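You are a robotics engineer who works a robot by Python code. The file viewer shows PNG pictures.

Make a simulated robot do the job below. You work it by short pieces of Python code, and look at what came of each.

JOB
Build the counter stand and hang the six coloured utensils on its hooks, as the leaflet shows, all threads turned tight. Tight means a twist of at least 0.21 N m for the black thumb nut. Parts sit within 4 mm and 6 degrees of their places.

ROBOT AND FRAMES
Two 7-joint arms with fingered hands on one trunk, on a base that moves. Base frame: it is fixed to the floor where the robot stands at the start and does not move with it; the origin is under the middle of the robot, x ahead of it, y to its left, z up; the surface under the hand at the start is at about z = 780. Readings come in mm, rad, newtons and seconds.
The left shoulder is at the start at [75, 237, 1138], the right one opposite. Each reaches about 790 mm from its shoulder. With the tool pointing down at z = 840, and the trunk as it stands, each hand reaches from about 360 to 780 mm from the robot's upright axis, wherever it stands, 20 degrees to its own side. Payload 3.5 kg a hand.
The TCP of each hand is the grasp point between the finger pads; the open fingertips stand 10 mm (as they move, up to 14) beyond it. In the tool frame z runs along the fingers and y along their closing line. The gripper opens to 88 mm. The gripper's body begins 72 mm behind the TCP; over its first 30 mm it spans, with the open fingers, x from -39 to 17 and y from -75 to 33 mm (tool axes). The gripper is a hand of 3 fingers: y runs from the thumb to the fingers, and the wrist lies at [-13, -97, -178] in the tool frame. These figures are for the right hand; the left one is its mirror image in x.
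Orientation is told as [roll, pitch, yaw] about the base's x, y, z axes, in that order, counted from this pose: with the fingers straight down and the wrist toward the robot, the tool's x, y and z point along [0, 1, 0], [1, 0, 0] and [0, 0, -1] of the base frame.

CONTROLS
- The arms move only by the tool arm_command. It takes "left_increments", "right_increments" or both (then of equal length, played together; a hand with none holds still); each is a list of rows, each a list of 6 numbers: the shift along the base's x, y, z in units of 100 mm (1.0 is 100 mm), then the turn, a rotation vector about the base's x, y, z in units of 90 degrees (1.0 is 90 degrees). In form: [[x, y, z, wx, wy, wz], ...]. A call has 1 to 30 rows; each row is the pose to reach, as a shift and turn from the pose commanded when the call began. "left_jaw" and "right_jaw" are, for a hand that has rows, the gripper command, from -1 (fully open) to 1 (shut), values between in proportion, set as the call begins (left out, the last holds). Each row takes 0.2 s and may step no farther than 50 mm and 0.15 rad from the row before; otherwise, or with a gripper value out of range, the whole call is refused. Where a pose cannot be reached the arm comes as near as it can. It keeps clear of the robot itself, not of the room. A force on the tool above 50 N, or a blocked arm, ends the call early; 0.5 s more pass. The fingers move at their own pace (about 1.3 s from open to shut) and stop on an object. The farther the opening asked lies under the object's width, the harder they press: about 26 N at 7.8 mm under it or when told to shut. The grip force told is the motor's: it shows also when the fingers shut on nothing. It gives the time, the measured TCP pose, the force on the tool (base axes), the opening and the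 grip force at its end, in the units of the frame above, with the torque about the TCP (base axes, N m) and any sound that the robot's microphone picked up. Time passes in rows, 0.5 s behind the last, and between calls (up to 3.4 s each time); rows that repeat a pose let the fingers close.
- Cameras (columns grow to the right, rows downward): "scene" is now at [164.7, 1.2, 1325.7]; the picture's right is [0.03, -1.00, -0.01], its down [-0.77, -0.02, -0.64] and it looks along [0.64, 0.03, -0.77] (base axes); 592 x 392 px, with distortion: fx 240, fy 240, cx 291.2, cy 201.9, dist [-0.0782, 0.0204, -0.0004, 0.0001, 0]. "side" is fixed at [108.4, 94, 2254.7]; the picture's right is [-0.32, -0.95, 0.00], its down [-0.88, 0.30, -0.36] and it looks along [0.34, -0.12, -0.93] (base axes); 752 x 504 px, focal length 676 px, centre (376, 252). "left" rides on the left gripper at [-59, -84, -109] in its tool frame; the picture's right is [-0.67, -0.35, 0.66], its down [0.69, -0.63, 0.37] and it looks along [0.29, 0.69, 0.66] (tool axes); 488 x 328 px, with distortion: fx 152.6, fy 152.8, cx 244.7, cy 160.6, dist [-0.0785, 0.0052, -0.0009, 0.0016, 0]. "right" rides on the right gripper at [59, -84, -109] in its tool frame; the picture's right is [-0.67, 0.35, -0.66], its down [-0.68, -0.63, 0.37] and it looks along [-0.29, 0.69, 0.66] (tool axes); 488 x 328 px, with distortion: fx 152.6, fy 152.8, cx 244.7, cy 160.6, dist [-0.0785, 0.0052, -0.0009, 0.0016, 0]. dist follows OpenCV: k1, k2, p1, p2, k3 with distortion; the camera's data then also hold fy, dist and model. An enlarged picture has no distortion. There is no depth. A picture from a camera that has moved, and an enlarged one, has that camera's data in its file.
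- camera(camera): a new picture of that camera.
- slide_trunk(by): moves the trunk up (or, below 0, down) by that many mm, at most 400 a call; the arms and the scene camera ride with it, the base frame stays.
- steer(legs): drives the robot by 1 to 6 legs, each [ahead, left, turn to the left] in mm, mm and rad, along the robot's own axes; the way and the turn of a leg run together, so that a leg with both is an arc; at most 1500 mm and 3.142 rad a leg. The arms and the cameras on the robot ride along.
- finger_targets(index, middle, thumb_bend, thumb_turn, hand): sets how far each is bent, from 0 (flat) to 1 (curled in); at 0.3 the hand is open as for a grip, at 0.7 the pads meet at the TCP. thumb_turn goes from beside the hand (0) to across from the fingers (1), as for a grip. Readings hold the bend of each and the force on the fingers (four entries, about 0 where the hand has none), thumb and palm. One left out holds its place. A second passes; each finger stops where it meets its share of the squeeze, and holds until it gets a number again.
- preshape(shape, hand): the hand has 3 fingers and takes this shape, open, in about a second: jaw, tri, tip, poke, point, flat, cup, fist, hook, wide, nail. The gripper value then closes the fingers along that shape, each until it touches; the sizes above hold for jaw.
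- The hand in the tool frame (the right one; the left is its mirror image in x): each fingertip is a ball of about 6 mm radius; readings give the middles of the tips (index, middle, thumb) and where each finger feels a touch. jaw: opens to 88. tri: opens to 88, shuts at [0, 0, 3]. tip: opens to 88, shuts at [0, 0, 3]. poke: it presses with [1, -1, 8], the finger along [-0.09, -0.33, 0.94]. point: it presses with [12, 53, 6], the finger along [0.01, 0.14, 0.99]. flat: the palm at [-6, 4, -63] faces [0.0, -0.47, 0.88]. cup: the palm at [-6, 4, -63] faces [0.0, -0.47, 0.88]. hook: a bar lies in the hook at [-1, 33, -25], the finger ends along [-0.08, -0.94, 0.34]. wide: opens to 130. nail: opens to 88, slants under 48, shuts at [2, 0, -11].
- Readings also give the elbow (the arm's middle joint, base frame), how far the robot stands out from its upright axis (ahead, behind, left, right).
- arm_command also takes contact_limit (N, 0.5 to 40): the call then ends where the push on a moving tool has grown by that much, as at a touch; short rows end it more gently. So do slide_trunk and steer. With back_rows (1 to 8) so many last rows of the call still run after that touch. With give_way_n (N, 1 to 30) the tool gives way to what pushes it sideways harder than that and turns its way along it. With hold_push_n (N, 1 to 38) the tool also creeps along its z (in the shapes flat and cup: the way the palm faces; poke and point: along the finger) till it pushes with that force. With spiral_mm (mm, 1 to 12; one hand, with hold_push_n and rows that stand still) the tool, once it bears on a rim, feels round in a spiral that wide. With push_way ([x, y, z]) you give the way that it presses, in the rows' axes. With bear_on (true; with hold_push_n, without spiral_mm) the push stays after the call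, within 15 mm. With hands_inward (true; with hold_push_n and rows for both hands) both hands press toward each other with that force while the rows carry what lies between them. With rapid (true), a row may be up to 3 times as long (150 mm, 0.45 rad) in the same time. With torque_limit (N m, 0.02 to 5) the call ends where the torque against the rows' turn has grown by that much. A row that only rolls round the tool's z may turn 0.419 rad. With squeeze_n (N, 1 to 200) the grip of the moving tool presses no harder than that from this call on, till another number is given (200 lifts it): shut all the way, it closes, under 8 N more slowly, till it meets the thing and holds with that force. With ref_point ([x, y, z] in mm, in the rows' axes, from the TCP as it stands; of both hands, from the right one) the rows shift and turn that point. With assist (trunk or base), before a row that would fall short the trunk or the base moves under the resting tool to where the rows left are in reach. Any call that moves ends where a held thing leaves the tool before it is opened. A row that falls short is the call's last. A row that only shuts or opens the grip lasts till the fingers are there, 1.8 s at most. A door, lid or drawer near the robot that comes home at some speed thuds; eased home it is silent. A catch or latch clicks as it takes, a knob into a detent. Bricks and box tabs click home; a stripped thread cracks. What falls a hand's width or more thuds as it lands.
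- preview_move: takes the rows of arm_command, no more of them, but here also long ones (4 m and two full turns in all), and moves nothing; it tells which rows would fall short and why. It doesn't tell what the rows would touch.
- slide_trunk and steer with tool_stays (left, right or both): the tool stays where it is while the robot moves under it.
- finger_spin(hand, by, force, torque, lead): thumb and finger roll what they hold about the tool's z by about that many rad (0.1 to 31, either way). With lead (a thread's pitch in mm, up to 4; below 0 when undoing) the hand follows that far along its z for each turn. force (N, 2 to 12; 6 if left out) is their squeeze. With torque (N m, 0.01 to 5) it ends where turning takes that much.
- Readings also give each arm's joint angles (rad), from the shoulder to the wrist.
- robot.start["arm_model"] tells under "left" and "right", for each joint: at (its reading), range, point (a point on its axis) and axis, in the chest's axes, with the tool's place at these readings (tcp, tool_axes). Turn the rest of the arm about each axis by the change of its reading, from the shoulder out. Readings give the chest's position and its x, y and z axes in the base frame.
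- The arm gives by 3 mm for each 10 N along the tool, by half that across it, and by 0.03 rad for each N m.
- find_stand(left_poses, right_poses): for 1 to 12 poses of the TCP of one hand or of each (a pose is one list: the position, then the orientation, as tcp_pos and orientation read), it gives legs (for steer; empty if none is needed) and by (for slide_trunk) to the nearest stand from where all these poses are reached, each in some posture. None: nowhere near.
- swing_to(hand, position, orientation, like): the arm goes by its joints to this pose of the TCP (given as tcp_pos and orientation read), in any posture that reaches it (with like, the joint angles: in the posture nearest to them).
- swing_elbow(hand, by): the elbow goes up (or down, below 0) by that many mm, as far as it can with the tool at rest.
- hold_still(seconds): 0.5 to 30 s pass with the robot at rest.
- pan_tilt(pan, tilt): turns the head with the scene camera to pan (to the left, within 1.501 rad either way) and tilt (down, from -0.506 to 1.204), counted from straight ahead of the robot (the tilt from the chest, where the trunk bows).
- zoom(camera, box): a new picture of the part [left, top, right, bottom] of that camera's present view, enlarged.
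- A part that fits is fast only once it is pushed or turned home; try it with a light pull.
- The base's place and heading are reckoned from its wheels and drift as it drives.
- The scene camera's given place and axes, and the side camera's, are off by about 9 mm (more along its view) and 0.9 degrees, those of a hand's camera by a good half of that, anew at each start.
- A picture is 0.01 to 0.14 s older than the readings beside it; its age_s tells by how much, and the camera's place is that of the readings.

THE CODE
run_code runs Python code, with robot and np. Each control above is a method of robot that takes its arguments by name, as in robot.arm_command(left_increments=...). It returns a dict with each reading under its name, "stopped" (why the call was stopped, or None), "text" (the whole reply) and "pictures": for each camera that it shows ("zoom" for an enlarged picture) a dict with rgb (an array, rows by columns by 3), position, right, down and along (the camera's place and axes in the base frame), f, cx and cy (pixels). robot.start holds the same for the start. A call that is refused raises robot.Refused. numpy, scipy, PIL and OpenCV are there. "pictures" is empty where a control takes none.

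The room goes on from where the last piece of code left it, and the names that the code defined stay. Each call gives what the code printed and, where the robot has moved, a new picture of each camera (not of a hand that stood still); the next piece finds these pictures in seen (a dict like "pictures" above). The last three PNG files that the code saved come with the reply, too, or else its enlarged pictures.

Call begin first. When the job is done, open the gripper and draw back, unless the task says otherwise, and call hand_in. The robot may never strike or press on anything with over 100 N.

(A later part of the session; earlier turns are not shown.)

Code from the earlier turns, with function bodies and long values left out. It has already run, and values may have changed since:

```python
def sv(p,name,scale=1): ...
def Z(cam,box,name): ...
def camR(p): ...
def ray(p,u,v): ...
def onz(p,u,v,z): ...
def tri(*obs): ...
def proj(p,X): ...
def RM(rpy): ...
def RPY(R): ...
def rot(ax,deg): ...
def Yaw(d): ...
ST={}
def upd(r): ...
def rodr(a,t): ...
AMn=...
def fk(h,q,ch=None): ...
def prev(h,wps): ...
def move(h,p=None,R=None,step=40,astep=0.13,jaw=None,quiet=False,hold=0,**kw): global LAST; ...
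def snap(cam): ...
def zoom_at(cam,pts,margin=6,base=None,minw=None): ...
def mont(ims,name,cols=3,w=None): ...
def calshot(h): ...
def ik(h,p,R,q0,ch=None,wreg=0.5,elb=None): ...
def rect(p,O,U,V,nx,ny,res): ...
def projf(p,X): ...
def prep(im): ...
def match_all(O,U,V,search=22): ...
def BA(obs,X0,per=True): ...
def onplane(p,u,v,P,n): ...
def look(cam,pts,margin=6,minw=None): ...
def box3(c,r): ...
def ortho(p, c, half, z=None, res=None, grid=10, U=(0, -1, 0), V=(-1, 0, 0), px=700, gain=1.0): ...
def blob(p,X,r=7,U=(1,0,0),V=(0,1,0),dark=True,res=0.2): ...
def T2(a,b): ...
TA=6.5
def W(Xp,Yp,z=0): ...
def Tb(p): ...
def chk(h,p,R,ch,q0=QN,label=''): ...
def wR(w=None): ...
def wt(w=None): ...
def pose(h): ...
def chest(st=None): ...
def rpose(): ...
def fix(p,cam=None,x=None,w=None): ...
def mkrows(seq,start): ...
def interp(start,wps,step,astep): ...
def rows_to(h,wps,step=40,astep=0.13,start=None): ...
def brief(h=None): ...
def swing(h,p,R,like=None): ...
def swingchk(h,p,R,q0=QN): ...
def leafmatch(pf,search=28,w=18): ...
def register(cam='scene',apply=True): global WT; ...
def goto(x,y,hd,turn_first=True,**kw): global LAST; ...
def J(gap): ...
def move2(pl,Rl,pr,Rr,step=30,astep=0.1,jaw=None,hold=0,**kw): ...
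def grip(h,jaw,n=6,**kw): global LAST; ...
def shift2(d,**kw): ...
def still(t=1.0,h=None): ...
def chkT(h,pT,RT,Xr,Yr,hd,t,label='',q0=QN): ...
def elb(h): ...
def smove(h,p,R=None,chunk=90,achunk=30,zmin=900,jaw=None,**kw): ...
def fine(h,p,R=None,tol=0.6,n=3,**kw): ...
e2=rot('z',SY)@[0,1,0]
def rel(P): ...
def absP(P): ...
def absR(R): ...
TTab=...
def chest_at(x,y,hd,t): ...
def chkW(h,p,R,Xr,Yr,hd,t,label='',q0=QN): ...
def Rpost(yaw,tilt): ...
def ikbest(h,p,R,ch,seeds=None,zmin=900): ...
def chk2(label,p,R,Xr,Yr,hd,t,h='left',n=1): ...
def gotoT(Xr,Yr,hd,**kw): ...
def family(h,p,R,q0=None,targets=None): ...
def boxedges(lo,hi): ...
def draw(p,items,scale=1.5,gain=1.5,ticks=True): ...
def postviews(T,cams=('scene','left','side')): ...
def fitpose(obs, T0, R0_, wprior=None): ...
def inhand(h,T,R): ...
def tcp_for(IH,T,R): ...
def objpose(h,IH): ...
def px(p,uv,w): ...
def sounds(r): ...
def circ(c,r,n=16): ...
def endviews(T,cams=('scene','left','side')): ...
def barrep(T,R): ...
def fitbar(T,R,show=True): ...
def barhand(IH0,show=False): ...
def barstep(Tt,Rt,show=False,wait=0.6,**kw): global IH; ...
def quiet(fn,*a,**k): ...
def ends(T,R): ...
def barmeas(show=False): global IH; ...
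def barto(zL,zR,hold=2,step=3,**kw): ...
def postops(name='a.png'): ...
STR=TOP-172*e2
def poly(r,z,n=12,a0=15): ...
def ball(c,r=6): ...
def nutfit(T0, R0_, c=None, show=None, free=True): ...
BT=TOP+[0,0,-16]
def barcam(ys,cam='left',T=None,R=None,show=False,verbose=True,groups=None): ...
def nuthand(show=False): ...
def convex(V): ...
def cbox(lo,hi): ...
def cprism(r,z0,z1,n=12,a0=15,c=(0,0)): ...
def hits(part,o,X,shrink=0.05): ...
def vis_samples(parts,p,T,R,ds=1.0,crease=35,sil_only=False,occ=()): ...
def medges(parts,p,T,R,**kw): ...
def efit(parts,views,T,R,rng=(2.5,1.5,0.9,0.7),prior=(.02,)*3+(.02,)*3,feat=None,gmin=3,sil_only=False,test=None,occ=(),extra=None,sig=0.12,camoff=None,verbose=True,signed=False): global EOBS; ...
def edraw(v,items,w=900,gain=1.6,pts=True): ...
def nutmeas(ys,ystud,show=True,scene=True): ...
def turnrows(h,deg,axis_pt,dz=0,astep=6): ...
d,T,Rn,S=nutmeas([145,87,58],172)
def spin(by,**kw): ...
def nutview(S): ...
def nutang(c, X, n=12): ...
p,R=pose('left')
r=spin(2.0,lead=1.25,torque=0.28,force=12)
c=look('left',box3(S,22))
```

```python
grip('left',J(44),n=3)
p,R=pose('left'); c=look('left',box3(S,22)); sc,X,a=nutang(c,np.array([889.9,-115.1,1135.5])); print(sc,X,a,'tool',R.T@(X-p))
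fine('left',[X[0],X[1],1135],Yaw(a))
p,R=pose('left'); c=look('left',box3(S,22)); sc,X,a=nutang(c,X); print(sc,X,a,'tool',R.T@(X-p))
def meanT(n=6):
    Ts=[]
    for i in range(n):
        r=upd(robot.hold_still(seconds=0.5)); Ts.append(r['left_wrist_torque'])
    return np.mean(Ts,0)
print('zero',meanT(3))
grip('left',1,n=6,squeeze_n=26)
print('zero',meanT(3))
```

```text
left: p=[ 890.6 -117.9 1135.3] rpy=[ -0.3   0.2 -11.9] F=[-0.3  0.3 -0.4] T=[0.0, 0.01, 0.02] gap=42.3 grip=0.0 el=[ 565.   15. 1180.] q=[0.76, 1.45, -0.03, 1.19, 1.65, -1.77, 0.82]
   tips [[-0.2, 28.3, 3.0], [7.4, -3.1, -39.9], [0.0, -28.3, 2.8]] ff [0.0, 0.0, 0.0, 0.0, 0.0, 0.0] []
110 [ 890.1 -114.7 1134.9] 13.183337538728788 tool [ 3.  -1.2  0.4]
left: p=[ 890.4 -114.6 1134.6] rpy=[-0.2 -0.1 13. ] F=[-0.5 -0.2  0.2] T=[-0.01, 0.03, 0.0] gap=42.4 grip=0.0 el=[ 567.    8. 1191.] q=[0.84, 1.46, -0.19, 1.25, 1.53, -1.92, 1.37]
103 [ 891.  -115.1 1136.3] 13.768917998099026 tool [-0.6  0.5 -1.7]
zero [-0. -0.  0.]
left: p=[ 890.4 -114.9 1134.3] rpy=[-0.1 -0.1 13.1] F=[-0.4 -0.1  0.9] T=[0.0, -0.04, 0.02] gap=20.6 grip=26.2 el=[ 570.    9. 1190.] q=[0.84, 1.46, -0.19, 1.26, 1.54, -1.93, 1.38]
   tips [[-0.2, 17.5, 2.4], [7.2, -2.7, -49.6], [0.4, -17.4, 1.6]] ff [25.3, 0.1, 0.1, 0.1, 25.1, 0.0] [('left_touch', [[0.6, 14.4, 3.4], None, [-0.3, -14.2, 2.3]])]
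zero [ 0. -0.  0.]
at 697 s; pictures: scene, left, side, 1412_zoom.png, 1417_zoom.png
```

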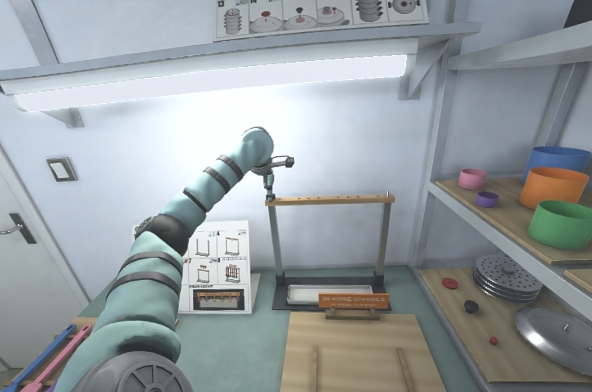

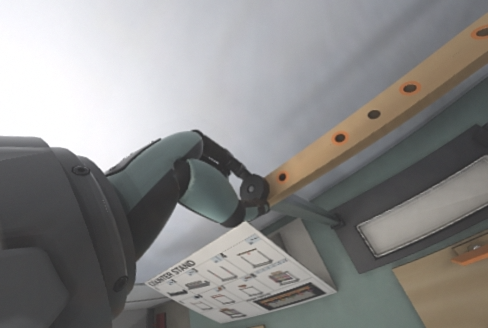

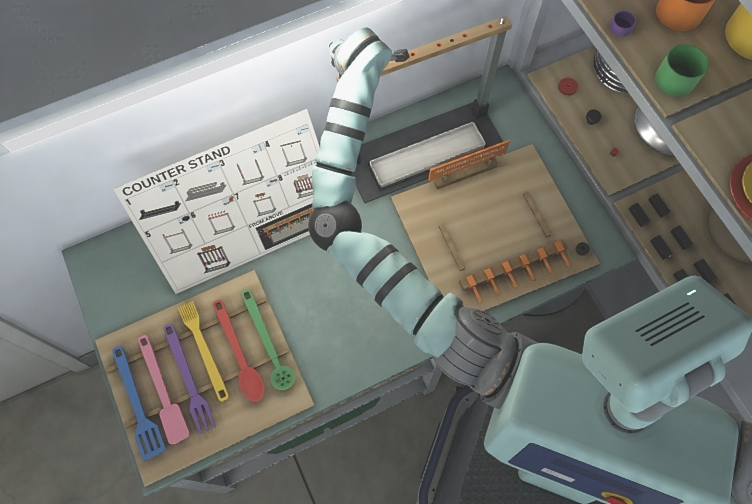

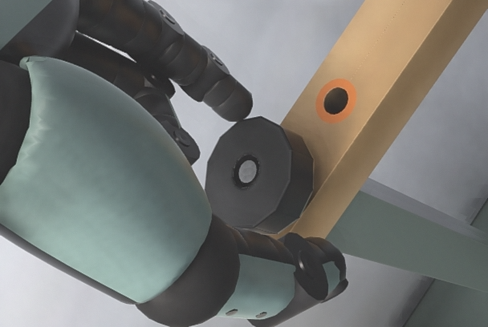

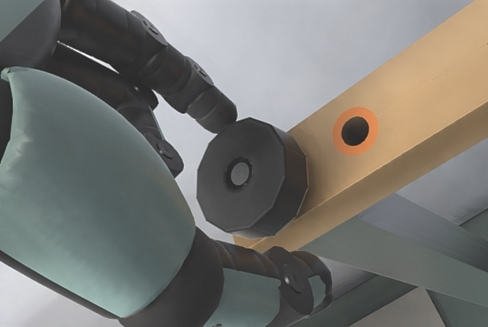

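```python
def tighten(target=0.28,step=4,nmax=14):
    p0,R=pose('left'); ax=p0.copy()
    for i in range(nmax):
        p,R=pose('left'); Q=rot('z',-step)
        r=upd(robot.arm_command(left_increments=mkrows([(ax,rot('z',-step/2)@R),(ax,Q@R),(ax,Q@R),(ax,Q@R)],(p,R))))
        Ts=[r['left_wrist_torque'][2]]
        if abs(Ts[0])>0.17:
            for k in range(2): Ts.append(upd(robot.hold_still(seconds=0.5))['left_wrist_torque'][2])
        print(i,'yaw %.1f'%np.degrees(RPY(pose('left')[1])[2]),'Tz',Ts,'F',r['left_wrist_force'],'tips',ST['left_fingertips'][0],ST['left_fingertips'][2],'touch',ST.get('left_touch'),'ff',ST['left_finger forces'][0],r['stopped']); sounds(r)
        if abs(np.mean(Ts))>=target or r['stopped'] or abs(ST['left_fingertips'][0][0])>9: break
tighten(nmax=8)
nutview(S)
```

```text
0 yaw 9.0 Tz [0.02] F [-0.4, 0.5, -0.6] tips [-0.2, 17.5, 2.4] [-2.0, -18.1, 1.8] touch [[0.8, 15.1, 3.6], None, [-0.7, -14.7, 2.4]] ff 25.1 None
1 yaw 5.3 Tz [0.09] F [0.4, 1.5, -0.2] tips [-0.2, 17.5, 2.4] [-2.0, -18.1, 1.8] touch [[-0.3, 14.2, 3.1], None, [-1.8, -14.2, 2.4]] ff 25.1 None
2 yaw 1.3 Tz [0.17] F [0.2, 0.9, -0.7] tips [-0.2, 17.5, 2.4] [-3.2, -18.6, 1.8] touch [[-0.5, 15.4, 3.3], None, [-2.2, -14.7, 2.2]] ff 25.7 None
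3 yaw -2.7 Tz [0.22, 0.15, 0.19] F [-0.1, 1.5, -1.2] tips [-0.2, 17.5, 2.4] [-1.6, -18.2, 2.5] touch [[0.4, 15.1, 2.8], None, [-0.6, -15.2, 1.4]] ff 26.5 None
4 yaw -6.8 Tz [0.21, 0.21, 0.17] F [0.2, 0.3, 0.1] tips [-0.2, 17.5, 2.4] [0.4, -18.3, 2.2] touch [[-0.7, 14.8, 3.2], None, [0.4, -14.3, 2.0]] ff 26.2 None
5 yaw -10.8 Tz [0.23, 0.2, 0.19] F [0.7, 0.5, 0.0] tips [-0.2, 17.5, 2.4] [0.4, -18.3, 2.2] touch [[-0.6, 14.7, 3.1], None, [0.6, -14.5, 2.3]] ff 26.5 None
6 yaw -14.6 Tz [0.22, 0.26, 0.28] F [1.0, 1.8, 0.9] tips [-0.2, 17.5, 2.4] [0.4, -18.3, 2.2] touch [[0.0, 14.8, 3.0], None, [0.7, -14.9, 2.1]] ff 27.1 None
7 yaw -18.3 Tz [0.3, 0.23, 0.27] F [0.9, 2.5, 0.0] tips [-0.2, 17.5, 2.4] [0.6, -17.2, 1.6] touch [[-0.5, 14.9, 3.6], None, [0.7, -15.7, 2.2]] ff 27.6 None
at 711 s; pictures: scene, left, side, a.png
```

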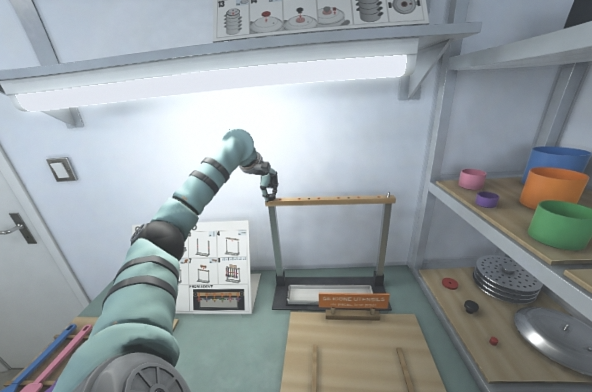

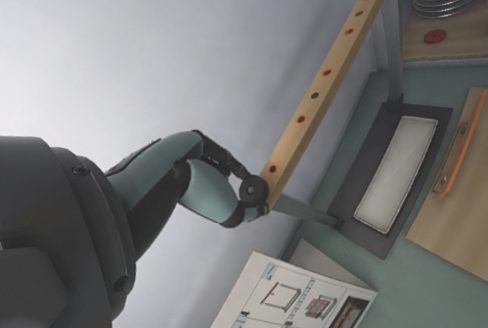

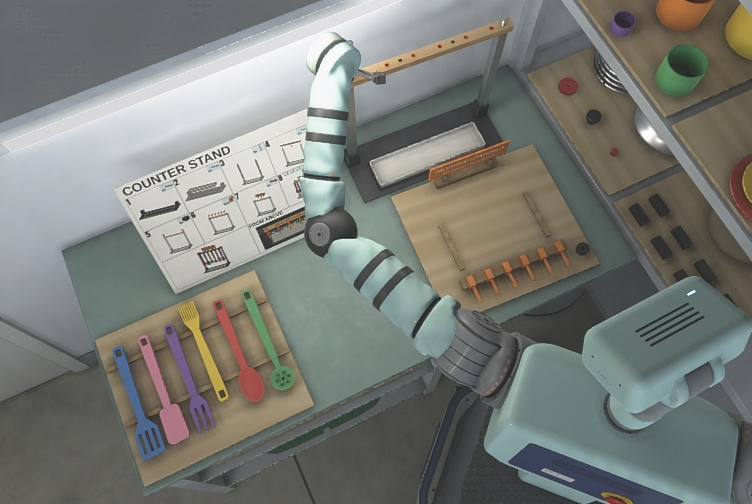

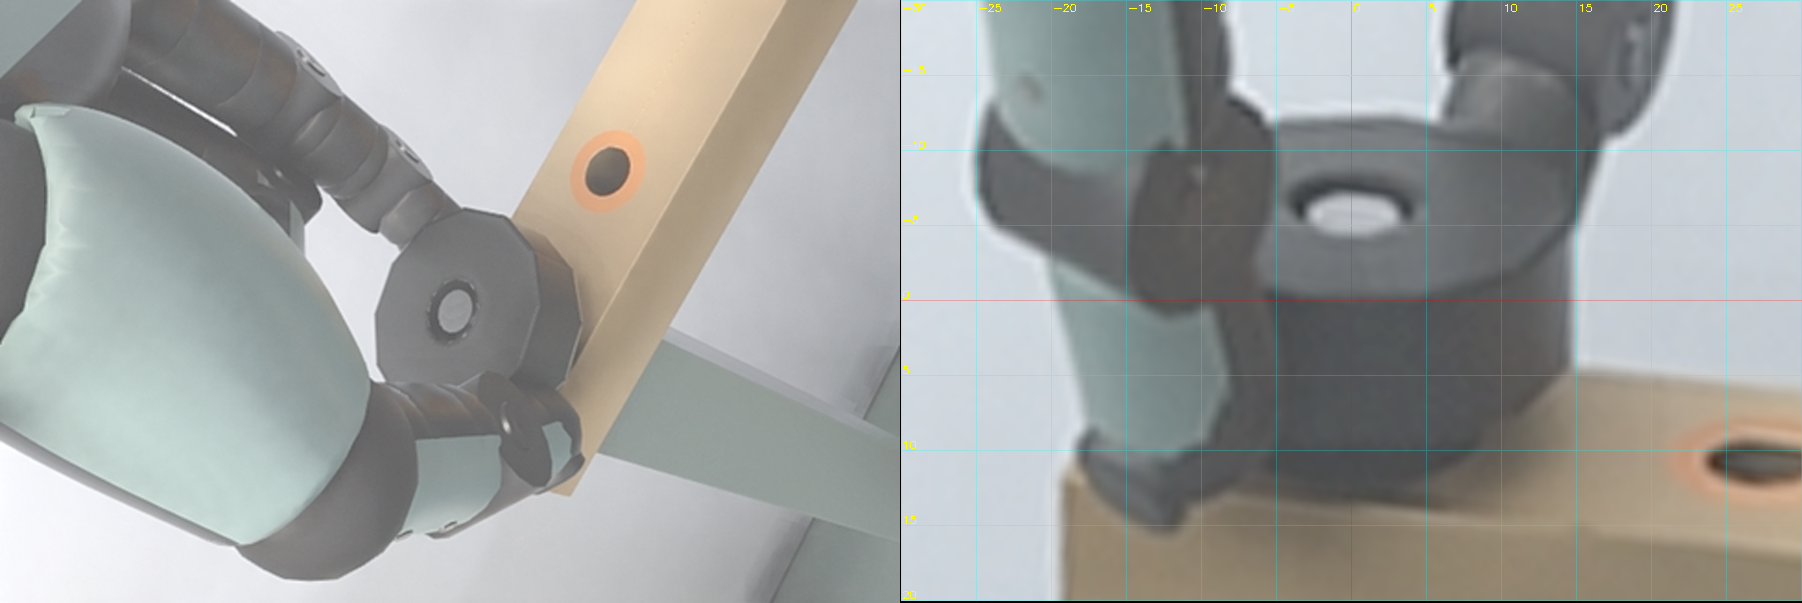

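```python
tighten(target=0.30,step=3,nmax=3)
print([upd(robot.hold_still(seconds=0.5))['left_wrist_torque'][2] for i in range(4)])
grip('left',J(48),n=6)
p,R=pose('left'); c=look('left',box3(S,22)); print(nutang(c,np.array([889.5,-115.1,1135.5])))
move('left',p+[0,0,28],R,step=10,contact_limit=6)
T,R_,V=barcam([145,87,58,29])
nutview(S)
```

```text
0 yaw -21.3 Tz [0.26, 0.27, 0.28] F [0.2, 1.8, 2.2] tips [-0.2, 17.5, 2.4] [0.4, -18.0, 2.2] touch [[-0.8, 14.0, 3.1], None, [0.6, -15.3, 2.3]] ff 27.9 None
1 yaw -24.6 Tz [0.32, 0.3, 0.29] F [2.0, 1.5, 4.5] tips [-0.2, 17.5, 2.4] [0.4, -18.0, 2.2] touch [[-0.5, 14.5, 2.7], None, [0.5, -14.9, 1.9]] ff 28.7 None
[0.28, 0.31, 0.3, 0.28]
left: p=[ 888.7 -116.  1133.9] rpy=[ -0.4  -0.2 -24.1] F=[-0.6  0.4 -0.7] T=[0.0, 0.0, 0.01] gap=48.6 grip=0.1 el=[ 561.   16. 1180.] q=[0.74, 1.44, 0.03, 1.13, 1.75, -1.74, 0.55]
   tips [[0.4, 30.3, 2.3], [7.4, -2.6, -40.5], [0.5, -31.0, 3.6]] ff [0.0, 0.0, 0.1, 0.1, 0.1, 0.1] []
(np.int64(77), array([ 890.3, -115.5, 1136.7]), np.float64(17.580973056643604))
left: p=[ 888.3 -117.  1159.9] rpy=[ -0.3   0.  -25. ] F=[-0.1  0.7 -0.6] T=[0.0, 0.01, 0.0] gap=48.6 grip=0.0 el=[ 571.    6. 1195.] q=[0.86, 1.45, -0.02, 1.07, 1.78, -1.82, 0.54]
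barcam left [np.float64(145.0), np.float64(87.0), np.float64(58.0), np.float64(29.0)] rms 0.06 dT [-0.8 -0.2  0.7] drot [ 0.  -0.  -0.2]
at 722 s; pictures: scene, left, side, a.png
```

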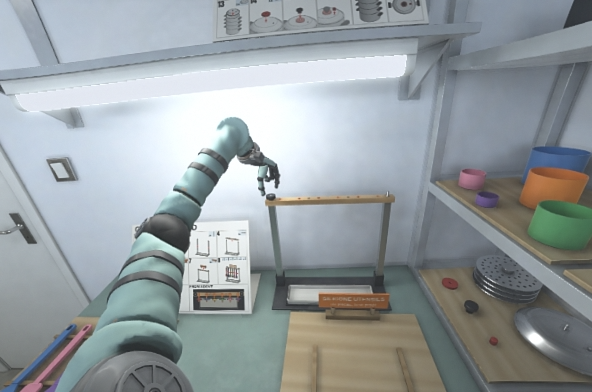

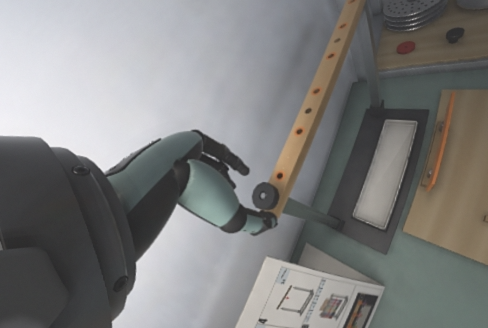

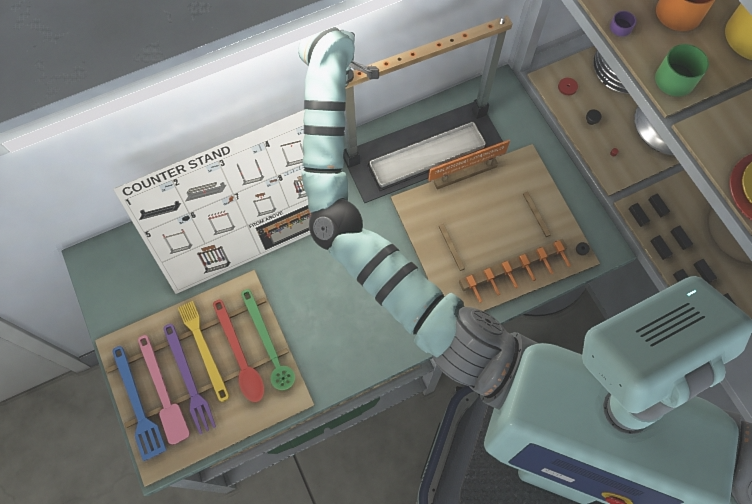

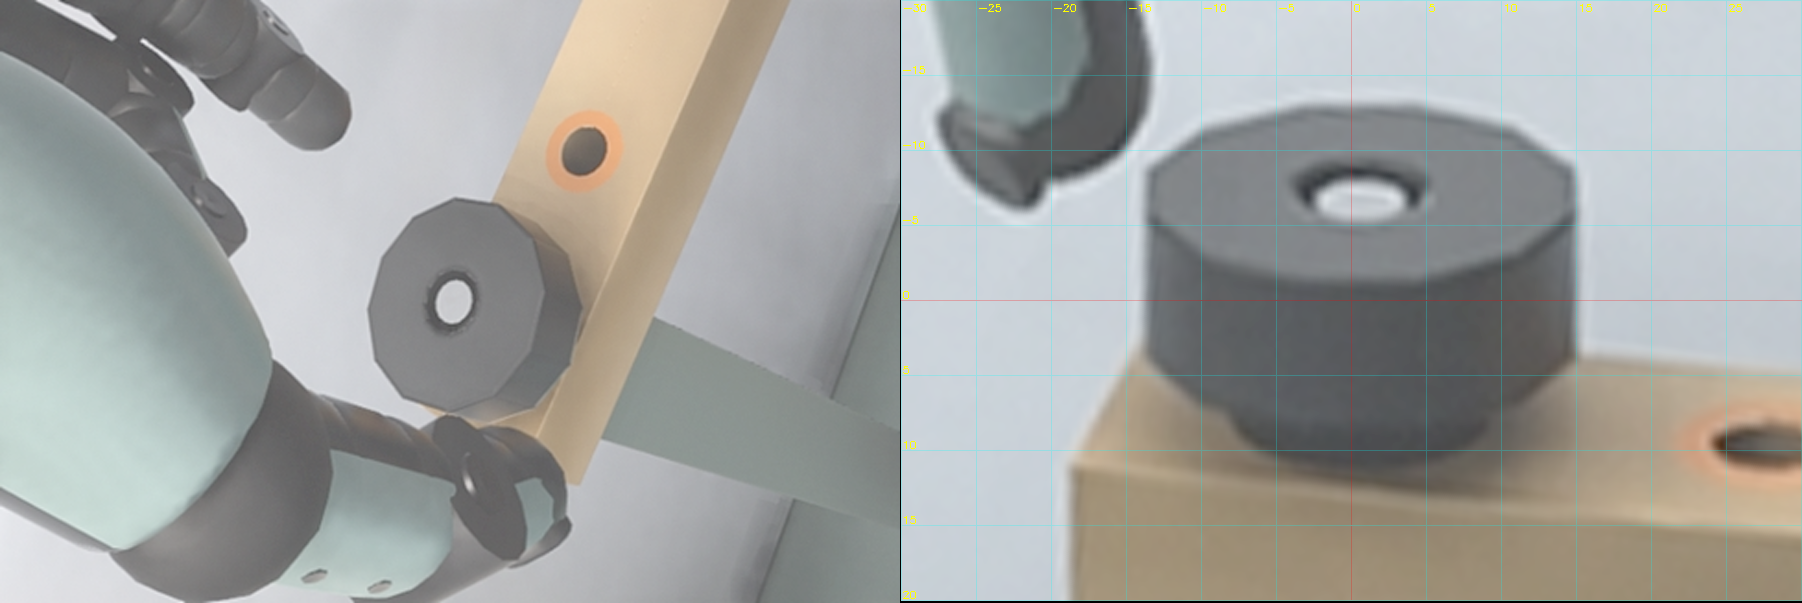

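```python
smove('left',[760,-110,1160],Yaw(-20))
upd(robot.pan_tilt(pan=0.35,tilt=1.0))
HC=[np.array([499+2.2*i,-265-44*i,819.5]) for i in range(6)]
a=look('scene',[HC[0]+[-60,30,-30],HC[2]+[20,-20,0]]); b=look('scene',[HC[3]+[-60,30,-30],HC[5]+[20,-70,0]])
s1=look('side',[HC[0]+[-60,30,-30],HC[2]+[20,-20,0]]); s2=look('side',[HC[3]+[-60,30,-30],HC[5]+[20,-70,0]])
mont([draw(x,[],scale=900/x['rgb'].shape[1],gain=1.5) for x in (a,b,s1,s2)],'a.png',2)
```

```text
left: p=[ 759.  -107.9 1159.1] rpy=[  0.1  -0.3 -20. ] F=[-0.3 -0.9  0.4] T=[0.04, 0.01, -0.01] gap=48.6 grip=0.1 el=[ 500.   97. 1172.] q=[-0.02, 1.51, 0.74, 1.76, 1.96, -1.96, 1.06]
at 726 s; pictures: scene, left, side, a.png
```

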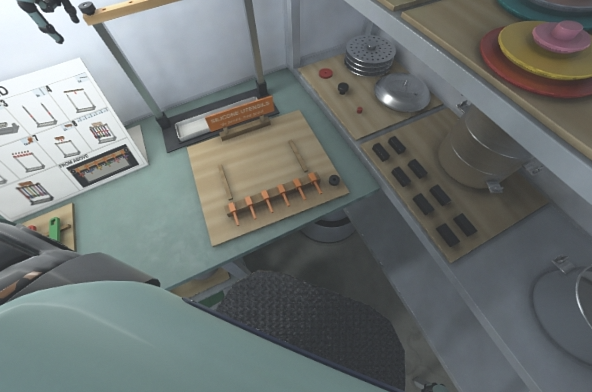

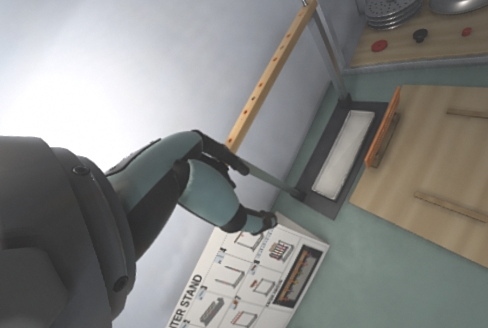

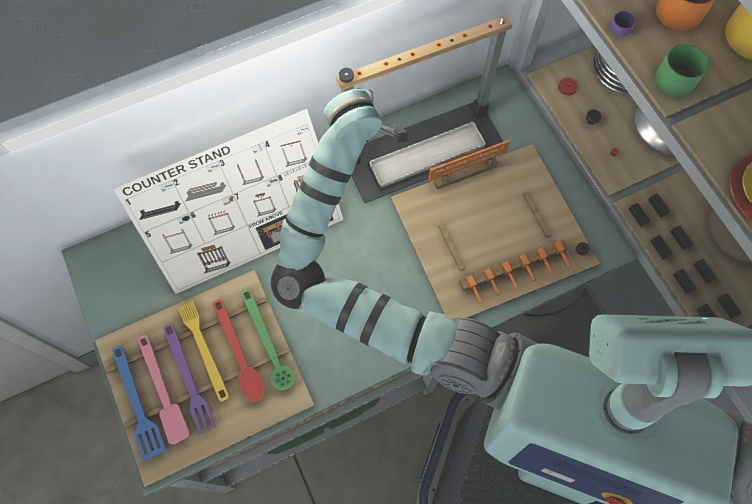

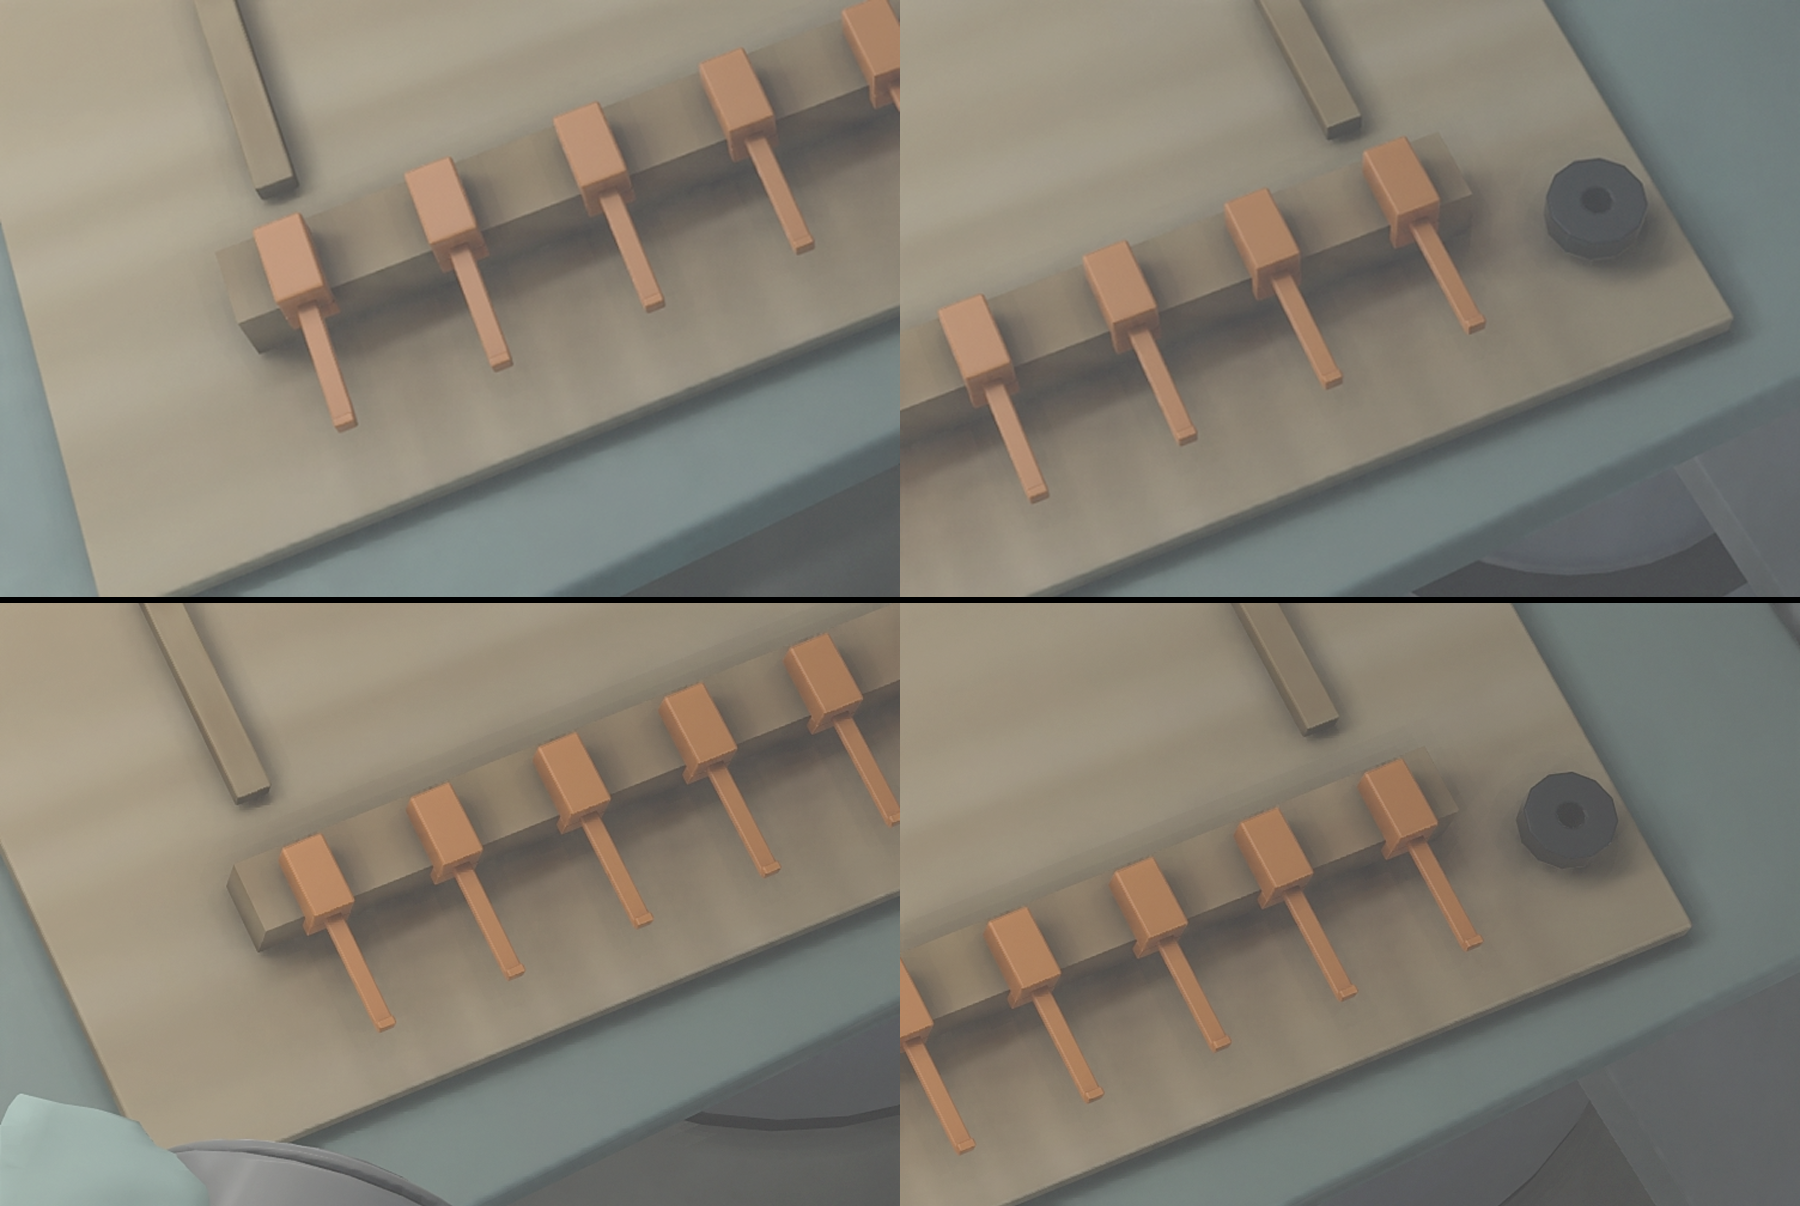

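```python
print(TTab)
def best(p,R,Xr,Yr,hd,t,seeds=None):
    c=W(Xr,Yr); ch=chest_at(c[0],c[1],hd+TA,t); m=AMn['left']['rng']
    cost,q,e=ikbest('left',np.array(p,float),R,ch,seeds=seeds or [[1.1,0.8,-0.5,1.0,1.3,-1.6,0.8]])[0]
    return e,q,min((q-m[:,0]).min(),(m[:,1]-q).min())
def Rside(pitch,yaw=-86): return rot('z',yaw+90)@rot('y',-pitch)@Yaw(-90)
print(Rside(20))
for st in [(70,-285,-47,40),(70,-285,-47,140),(85,-300,-55,40),(85,-300,-55,120),(90,-310,-62,40),(90,-310,-62,120),(100,-300,-70,40),(100,-300,-70,120)]:
    out=[]
    for lab,P,R in [('R0',STR+[0,0,12],Yaw(0)),('R-20',STR+[0,0,12],Yaw(-20)),('R-45',STR+[0,0,12],Yaw(-45))]+[('h6p%d'%k,BT-145*e2+[0,0,30],Rside(k)) for k in(0,20,35)]+[('h1p%d'%k,BT+145*e2+[0,0,30],Rside(k)) for k in(0,20)]+[('pick1p%d'%k,HC[0],Rside(k)) for k in(0,20,35)]+[('pick6p%d'%k,HC[5],Rside(k)) for k in(0,20,35)]:
        e,q,mg=best(P,R,*st); out.append('%s:%s'%(lab,'X%.0f'%e if e>3 else 'e%.2f/m%.2f'%(q[3],mg)))
    print(st,' '.join(out))
```

```text
[[-210.   127.   889.7   30.4]
 [-140.    85.8  979.1   21.7]
 [ -70.    49.7 1061.4   14.7]
 [   0.    21.6 1135.4    9. ]
 [  77.    -5.  1214.4    4.2]
 [ 157.   -21.  1296.2    1.2]
 [ 232.   -26.  1372.1    0.1]]
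[[ 0.9  0.1  0.3]
 [ 0.1 -1.   0. ]
 [ 0.3  0.  -0.9]]
(70, -285, -47, 40) R0:X16 R-20:X11 R-45:X19 h6p0:X48 h6p20:X8 h6p35:e0.83/m0.79 h1p0:X18 h1p20:e0.86/m0.82 pick1p0:e2.34/m0.17 pick1p20:e2.46/m0.05 pick1p35:X8 pick6p0:e1.94/m0.57 pick6p20:e2.04/m0.47 pick6p35:e2.05/m0.46
(70, -285, -47, 140) R0:X25 R-20:X20 R-45:X27 h6p0:X56 h6p20:X16 h6p35:e0.66/m0.63 h1p0:X20 h1p20:e0.85/m0.82 pick1p0:e1.99/m0.52 pick1p20:e2.11/m0.40 pick1p35:e2.12/m0.40 pick6p0:e1.55/m0.96 pick6p20:e1.66/m0.86 pick6p35:e1.66/m0.86
(85, -300, -55, 40) R0:e0.79/m0.76 R-20:e0.85/m0.81 R-45:e0.71/m0.67 h6p0:X18 h6p20:e0.85/m0.81 h6p35:e1.20/m1.16 h1p0:e0.21/m0.18 h1p20:e1.04/m0.65 pick1p0:e2.45/m0.06 pick1p20:X23 pick1p35:X24 pick6p0:e2.13/m0.38 pick6p20:e2.21/m0.30 pick6p35:e2.21/m0.30
(85, -300, -55, 120) R0:e0.71/m0.67 R-20:e0.78/m0.74 R-45:e0.62/m0.59 h6p0:X21 h6p20:e0.79/m0.76 h6p35:e1.14/m1.11 h1p0:e0.35/m0.32 h1p20:e1.10/m0.84 pick1p0:e2.18/m0.33 pick1p20:e2.28/m0.23 pick1p35:e2.27/m0.24 pick6p0:e1.83/m0.68 pick6p20:e1.92/m0.60 pick6p35:e1.90/m0.61
(90, -310, -62, 40) R0:e1.08/m0.98 R-20:e1.11/m1.07 R-45:e0.99/m0.95 h6p0:e0.27/m0.23 h6p20:e1.06/m1.01 h6p35:e1.35/m1.16 h1p0:e0.41/m0.29 h1p20:e1.09/m0.60 pick1p0:e2.46/m0.05 pick1p20:X27 pick1p35:X26 pick6p0:e2.25/m0.26 pick6p20:e2.33/m0.18 pick6p35:e2.32/m0.19
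(90, -310, -62, 120) R0:e1.05/m1.01 R-20:e1.08/m1.04 R-45:e0.96/m0.93 h6p0:e0.23/m0.20 h6p20:e1.05/m1.02 h6p35:e1.33/m1.18 h1p0:e0.59/m0.53 h1p20:e1.17/m0.78 pick1p0:e2.23/m0.29 pick1p20:e2.32/m0.20 pick1p35:e2.30/m0.21 pick6p0:e1.96/m0.55 pick6p20:e2.03/m0.48 pick6p35:e2.01/m0.50
(100, -300, -70, 40) R0:e1.25/m0.92 R-20:e1.26/m1.00 R-45:e1.15/m1.05 h6p0:e0.69/m0.66 h6p20:e1.20/m0.94 h6p35:e1.46/m1.06 h1p0:e0.60/m0.25 h1p20:e1.18/m0.59 pick1p0:X8 pick1p20:X30 pick1p35:X26 pick6p0:e2.33/m0.18 pick6p20:e2.41/m0.11 pick6p35:e2.38/m0.13
(100, -300, -70, 120) R0:e1.23/m1.04 R-20:e1.25/m1.17 R-45:e1.15/m1.12 h6p0:e0.72/m0.68 h6p20:e1.22/m1.12 h6p35:e1.47/m1.05 h1p0:e0.78/m0.46 h1p20:e1.28/m0.77 pick1p0:e2.27/m0.25 pick1p20:e2.34/m0.17 pick1p35:e2.31/m0.20 pick6p0:e2.05/m0.47 pick6p20:e2.11/m0.41 pick6p35:e2.07/m0.44
at 726 s; pictures: none, as the robot has not moved
```

```python
upd(robot.pan_tilt(pan=0.1,tilt=1.2))
p=fix(robot.zoom(camera='scene',box=[130,130,520,388])['pictures']['zoom'],'scene')
def basesq(Xr,Yr,hd,z):
    c=W(Xr,Yr); return (boxedges([-230,-230,z-1],[230,230,z]),np.array([c[0],c[1],0]),rot('z',hd+TA))
sv({'rgb':draw(p,[(*basesq(70,-285,-47,300),(255,0,0)),(*basesq(88,-308,-60,300),(0,255,0))],scale=2.4,gain=2)},'a.png')
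```

```text
at 727 s; pictures: scene, side, a.png
```

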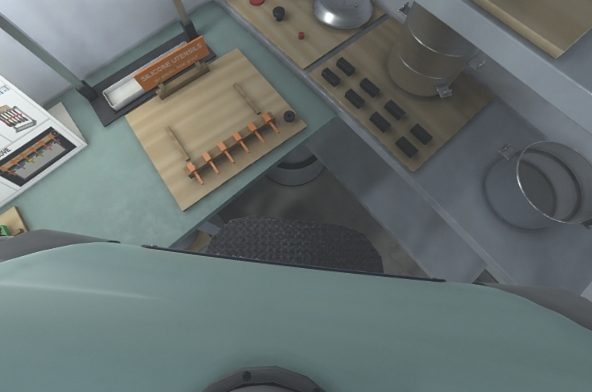

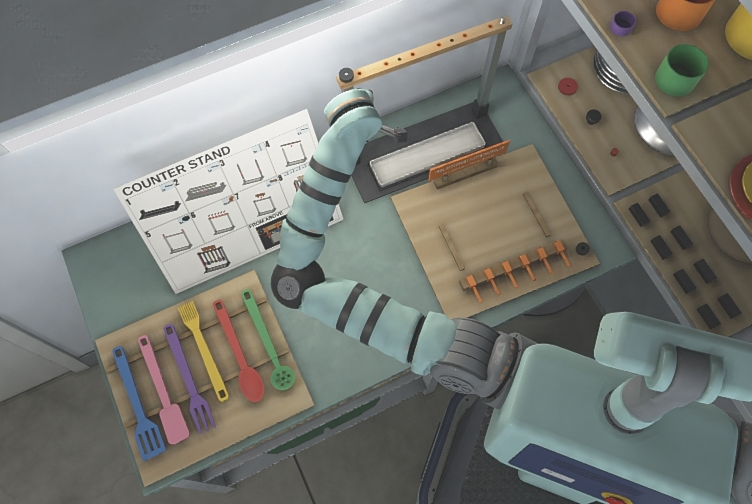

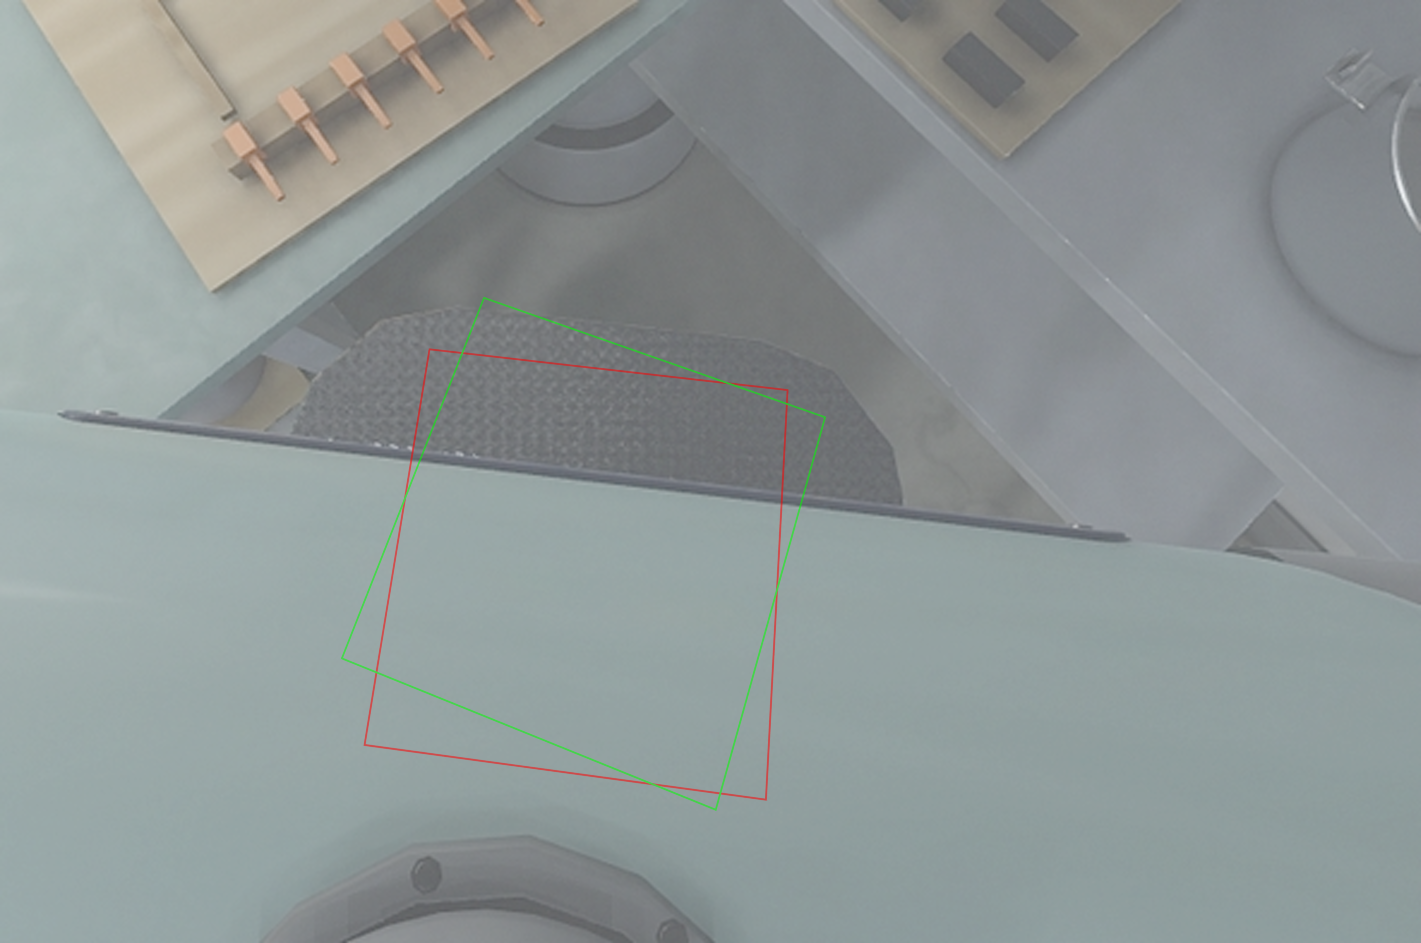

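```python
s=fix(robot.zoom(camera='side',box=[380,270,730,504])['pictures']['zoom'],'side')
c0=rpose(); Rb=rot('z',c0[2]); o=np.array([c0[0],c0[1],0])
pts=[(293,432),(325,370),(380,320),(460,306),(760,341),(835,371),(892,445),(903,503)]
items=[]
for z,col in((0,(255,0,0)),(300,(0,255,0)),(500,(0,0,255)),(700,(255,255,0))):
    P=np.array([onz(p,(u+.5)/2.4-.5,(v+.5)/2.4-.5,z) for u,v in pts]); print(z,((P-o)@Rb)[:,:2].round().tolist())
    items.append((list(zip(P[:-1],P[1:])),np.zeros(3),np.eye(3),col))
sv({'rgb':draw(s,items,scale=2,gain=2.2)},'a.png')
```

```text
0 [[111.0, 495.0], [216.0, 462.0], [308.0, 386.0], [347.0, 256.0], [342.0, -248.0], [306.0, -373.0], [198.0, -467.0], [111.0, -486.0]]
300 [[110.0, 383.0], [191.0, 358.0], [263.0, 299.0], [293.0, 198.0], [289.0, -193.0], [261.0, -290.0], [177.0, -363.0], [109.0, -378.0]]
500 [[109.0, 309.0], [174.0, 288.0], [232.0, 241.0], [256.0, 159.0], [254.0, -157.0], [231.0, -235.0], [163.0, -294.0], [109.0, -306.0]]
700 [[108.0, 234.0], [158.0, 219.0], [202.0, 182.0], [220.0, 120.0], [218.0, -120.0], [201.0, -180.0], [149.0, -225.0], [108.0, -234.0]]
at 727 s; pictures: a.png
```

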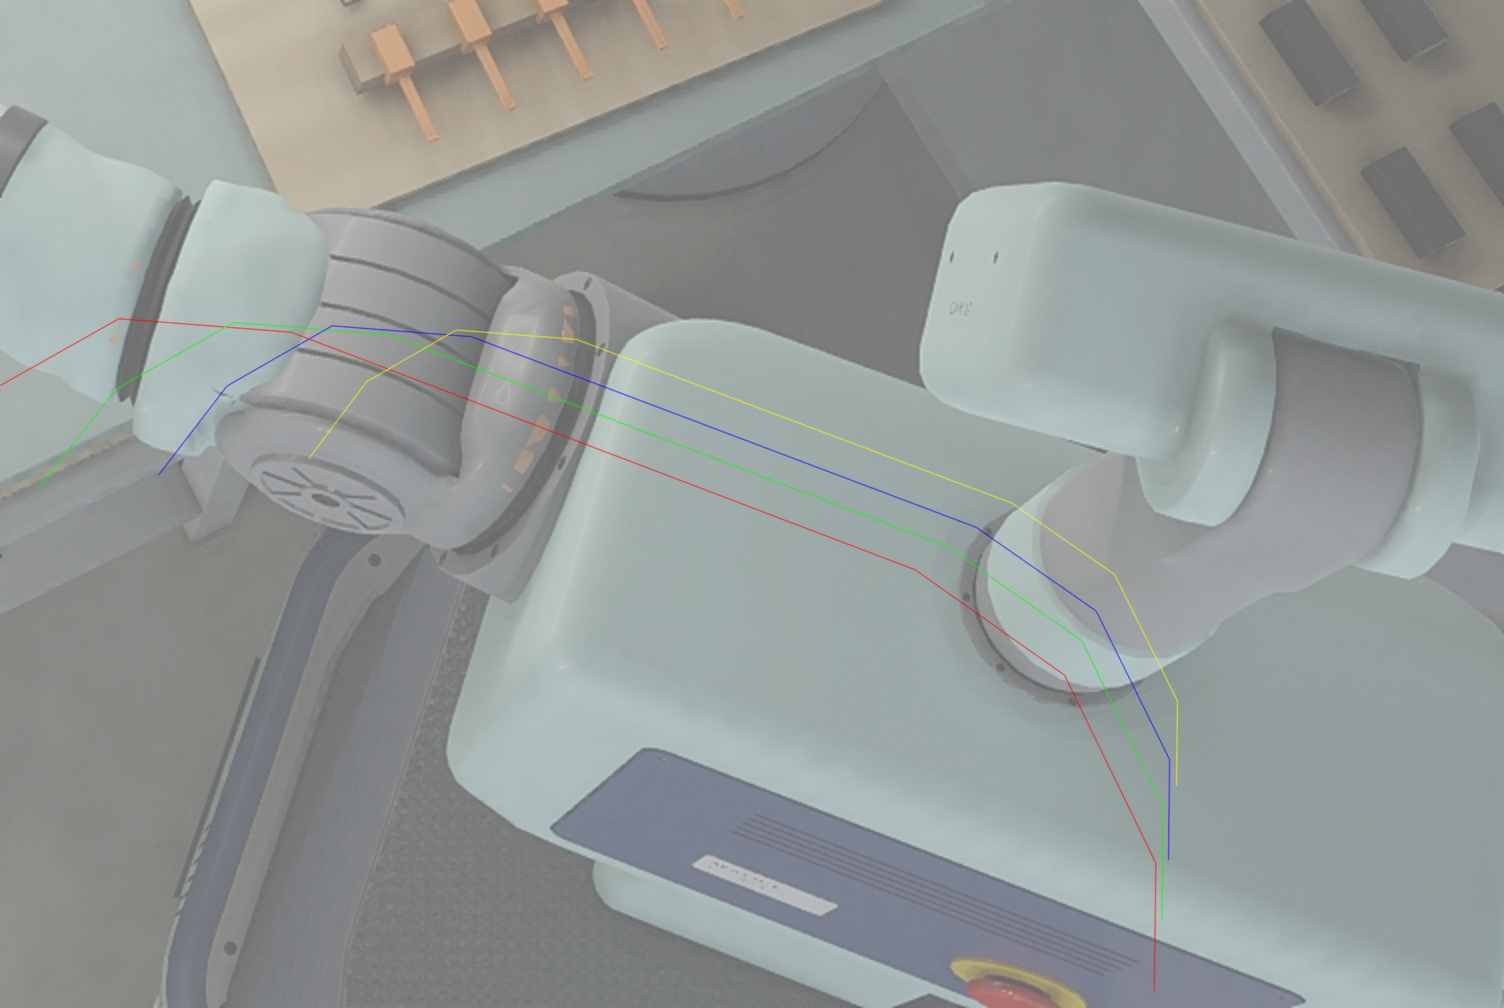

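```python
for z in (700,750,800,850,900):
    P=np.array([onz(p,(u+.5)/2.4-.5,(v+.5)/2.4-.5,z) for u,v in pts]); A=((P-o)@Rb)[:,:2]
    Q=np.array([onz(s,u/2,v/2,z) for u,v in((465,590),(345,1000))])
    print(z,'scene',A.round().tolist(),'side',((Q-o)@Rb)[:,:2].round().tolist(),'maxX',max(Tb(x)[0] for x in P).round())
for z in (50,100,200,300):
    Q=np.array([onz(s,u/2,v/2,z) for u,v in((335,535),(300,575),(170,930),(165,1000))]); print(z,((Q-o)@Rb)[:,:2].round().tolist(),[Tb(x)[:2].round().tolist() for x in Q])
for z in(0,100,300,500):
    print('bin',z,[Tb(onz(p,u/2.4,v/2.4,z))[:2].round().tolist() for u,v in((500,170),(590,205),(690,145))],[Tb(onz(s,u/2,v/2,z))[:2].round().tolist() for u,v in((620,195),(740,195),(880,90))])
print(robot.start['stands out'])
```

```text
700 scene [[108.0, 234.0], [158.0, 219.0], [202.0, 182.0], [220.0, 120.0], [218.0, -120.0], [201.0, -180.0], [149.0, -225.0], [108.0, -234.0]] side [[71.0, 135.0], [-143.0, 130.0]] maxX 340.0
750 scene [[108.0, 216.0], [154.0, 201.0], [195.0, 168.0], [211.0, 111.0], [210.0, -111.0], [194.0, -166.0], [146.0, -207.0], [108.0, -216.0]] side [[62.0, 140.0], [-145.0, 135.0]] maxX 324.0
800 scene [[107.0, 197.0], [150.0, 184.0], [187.0, 153.0], [202.0, 101.0], [201.0, -102.0], [186.0, -152.0], [143.0, -190.0], [107.0, -198.0]] side [[52.0, 145.0], [-148.0, 140.0]] maxX 309.0
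850 scene [[107.0, 179.0], [145.0, 167.0], [179.0, 139.0], [193.0, 91.0], [192.0, -93.0], [179.0, -138.0], [139.0, -173.0], [107.0, -180.0]] side [[43.0, 150.0], [-151.0, 145.0]] maxX 293.0
900 scene [[107.0, 160.0], [141.0, 149.0], [172.0, 124.0], [184.0, 82.0], [183.0, -84.0], [171.0, -125.0], [136.0, -156.0], [107.0, -162.0]] side [[33.0, 155.0], [-153.0, 150.0]] maxX 277.0
50 [[199.0, 175.0], [162.0, 190.0], [-109.0, 196.0], [-154.0, 183.0]] [[332.0, -309.0], [318.0, -271.0], [137.0, -70.0], [97.0, -45.0]]
100 [[189.0, 177.0], [153.0, 192.0], [-112.0, 198.0], [-156.0, 186.0]] [[328.0, -300.0], [313.0, -263.0], [137.0, -67.0], [98.0, -43.0]]
200 [[170.0, 183.0], [135.0, 196.0], [-117.0, 202.0], [-159.0, 190.0]] [[318.0, -283.0], [305.0, -248.0], [136.0, -60.0], [99.0, -37.0]]
300 [[151.0, 188.0], [118.0, 201.0], [-122.0, 206.0], [-162.0, 195.0]] [[309.0, -265.0], [296.0, -232.0], [136.0, -53.0], [100.0, -32.0]]
bin 0 [[636.0, -566.0], [484.0, -643.0], [453.0, -850.0]] [[475.0, -650.0], [434.0, -737.0], [460.0, -884.0]]
bin 100 [[599.0, -550.0], [458.0, -622.0], [430.0, -813.0]] [[460.0, -618.0], [420.0, -700.0], [445.0, -842.0]]
bin 300 [[525.0, -520.0], [406.0, -581.0], [383.0, -740.0]] [[429.0, -553.0], [392.0, -628.0], [415.0, -756.0]]
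bin 500 [[450.0, -490.0], [355.0, -539.0], [336.0, -668.0]] [[397.0, -489.0], [365.0, -556.0], [385.0, -671.0]]
[616.0, 230.0, 317.0, 514.0]
at 727 s; pictures: none, as the robot has not moved
```

```python
smove('left',[660,-170,1030],Yaw(-40))
r=upd(robot.slide_trunk(by=90)); brief('left'); print(ST['trunk travel left (down, up)'],ST['chest position'],elb('right'),pose('right')[0])
gotoT(88,-308,-60)
upd(robot.pan_tilt(pan=1.35,tilt=0.65))
brief()
sv(snap('scene'),'a.png',1.5)
```

```text
left: p=[ 660.2 -169.2 1032.8] rpy=[  0.2  -0.3 -40.1] F=[-0.5 -0.1  0.4] T=[-0.01, 0.0, -0.04] gap=48.6 grip=0.0 el=[ 456.  104. 1055.] q=[-0.12, 1.1, 0.66, 2.24, 1.8, -1.88, 0.92]
left: p=[ 658.6 -170.5 1121.1] rpy=[  0.1  -0.1 -40. ] F=[-0.1  0.6 -0.1] T=[-0.03, -0.02, -0.03] gap=48.6 grip=0.0 el=[ 446.  140. 1262.] q=[-0.45, 1.48, 0.59, 2.16, 1.69, -1.32, 0.84]
[-344.0, 110.0] [82.0, -258.2, 1269.6] [-293.5 -460.4 1094.7] [ -92.5 -563.4  693.1]
robot [ 125.7 -300.7  -53.6] None [405.0, 257.0, 604.0, 462.0]
 table frame [  90.9 -313. ] -60.12361942765505
left: p=[ 692.1 -324.9 1121.7] rpy=[ -0.2  -0.3 -53.5] F=[-0.6 -0.6 -0.3] T=[-0.02, -0.01, -0.01] gap=48.6 grip=0.1 el=[ 554.   31. 1259.] q=[-0.45, 1.48, 0.59, 2.16, 1.69, -1.32, 0.83]
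right: p=[-128.9 -533.6  693.3] rpy=[ -0.4  25.  -54.2] F=[ 0.3 -0.5 -1. ] T=[0.01, -0.02, 0.03] gap=19.1 grip=0.1 el=[-300. -389. 1096.] q=[-0.77, 0.64, -0.29, 1.87, 0.5, -0.82, 0.52]
at 735 s; pictures: scene, right, left, side, a.png
```

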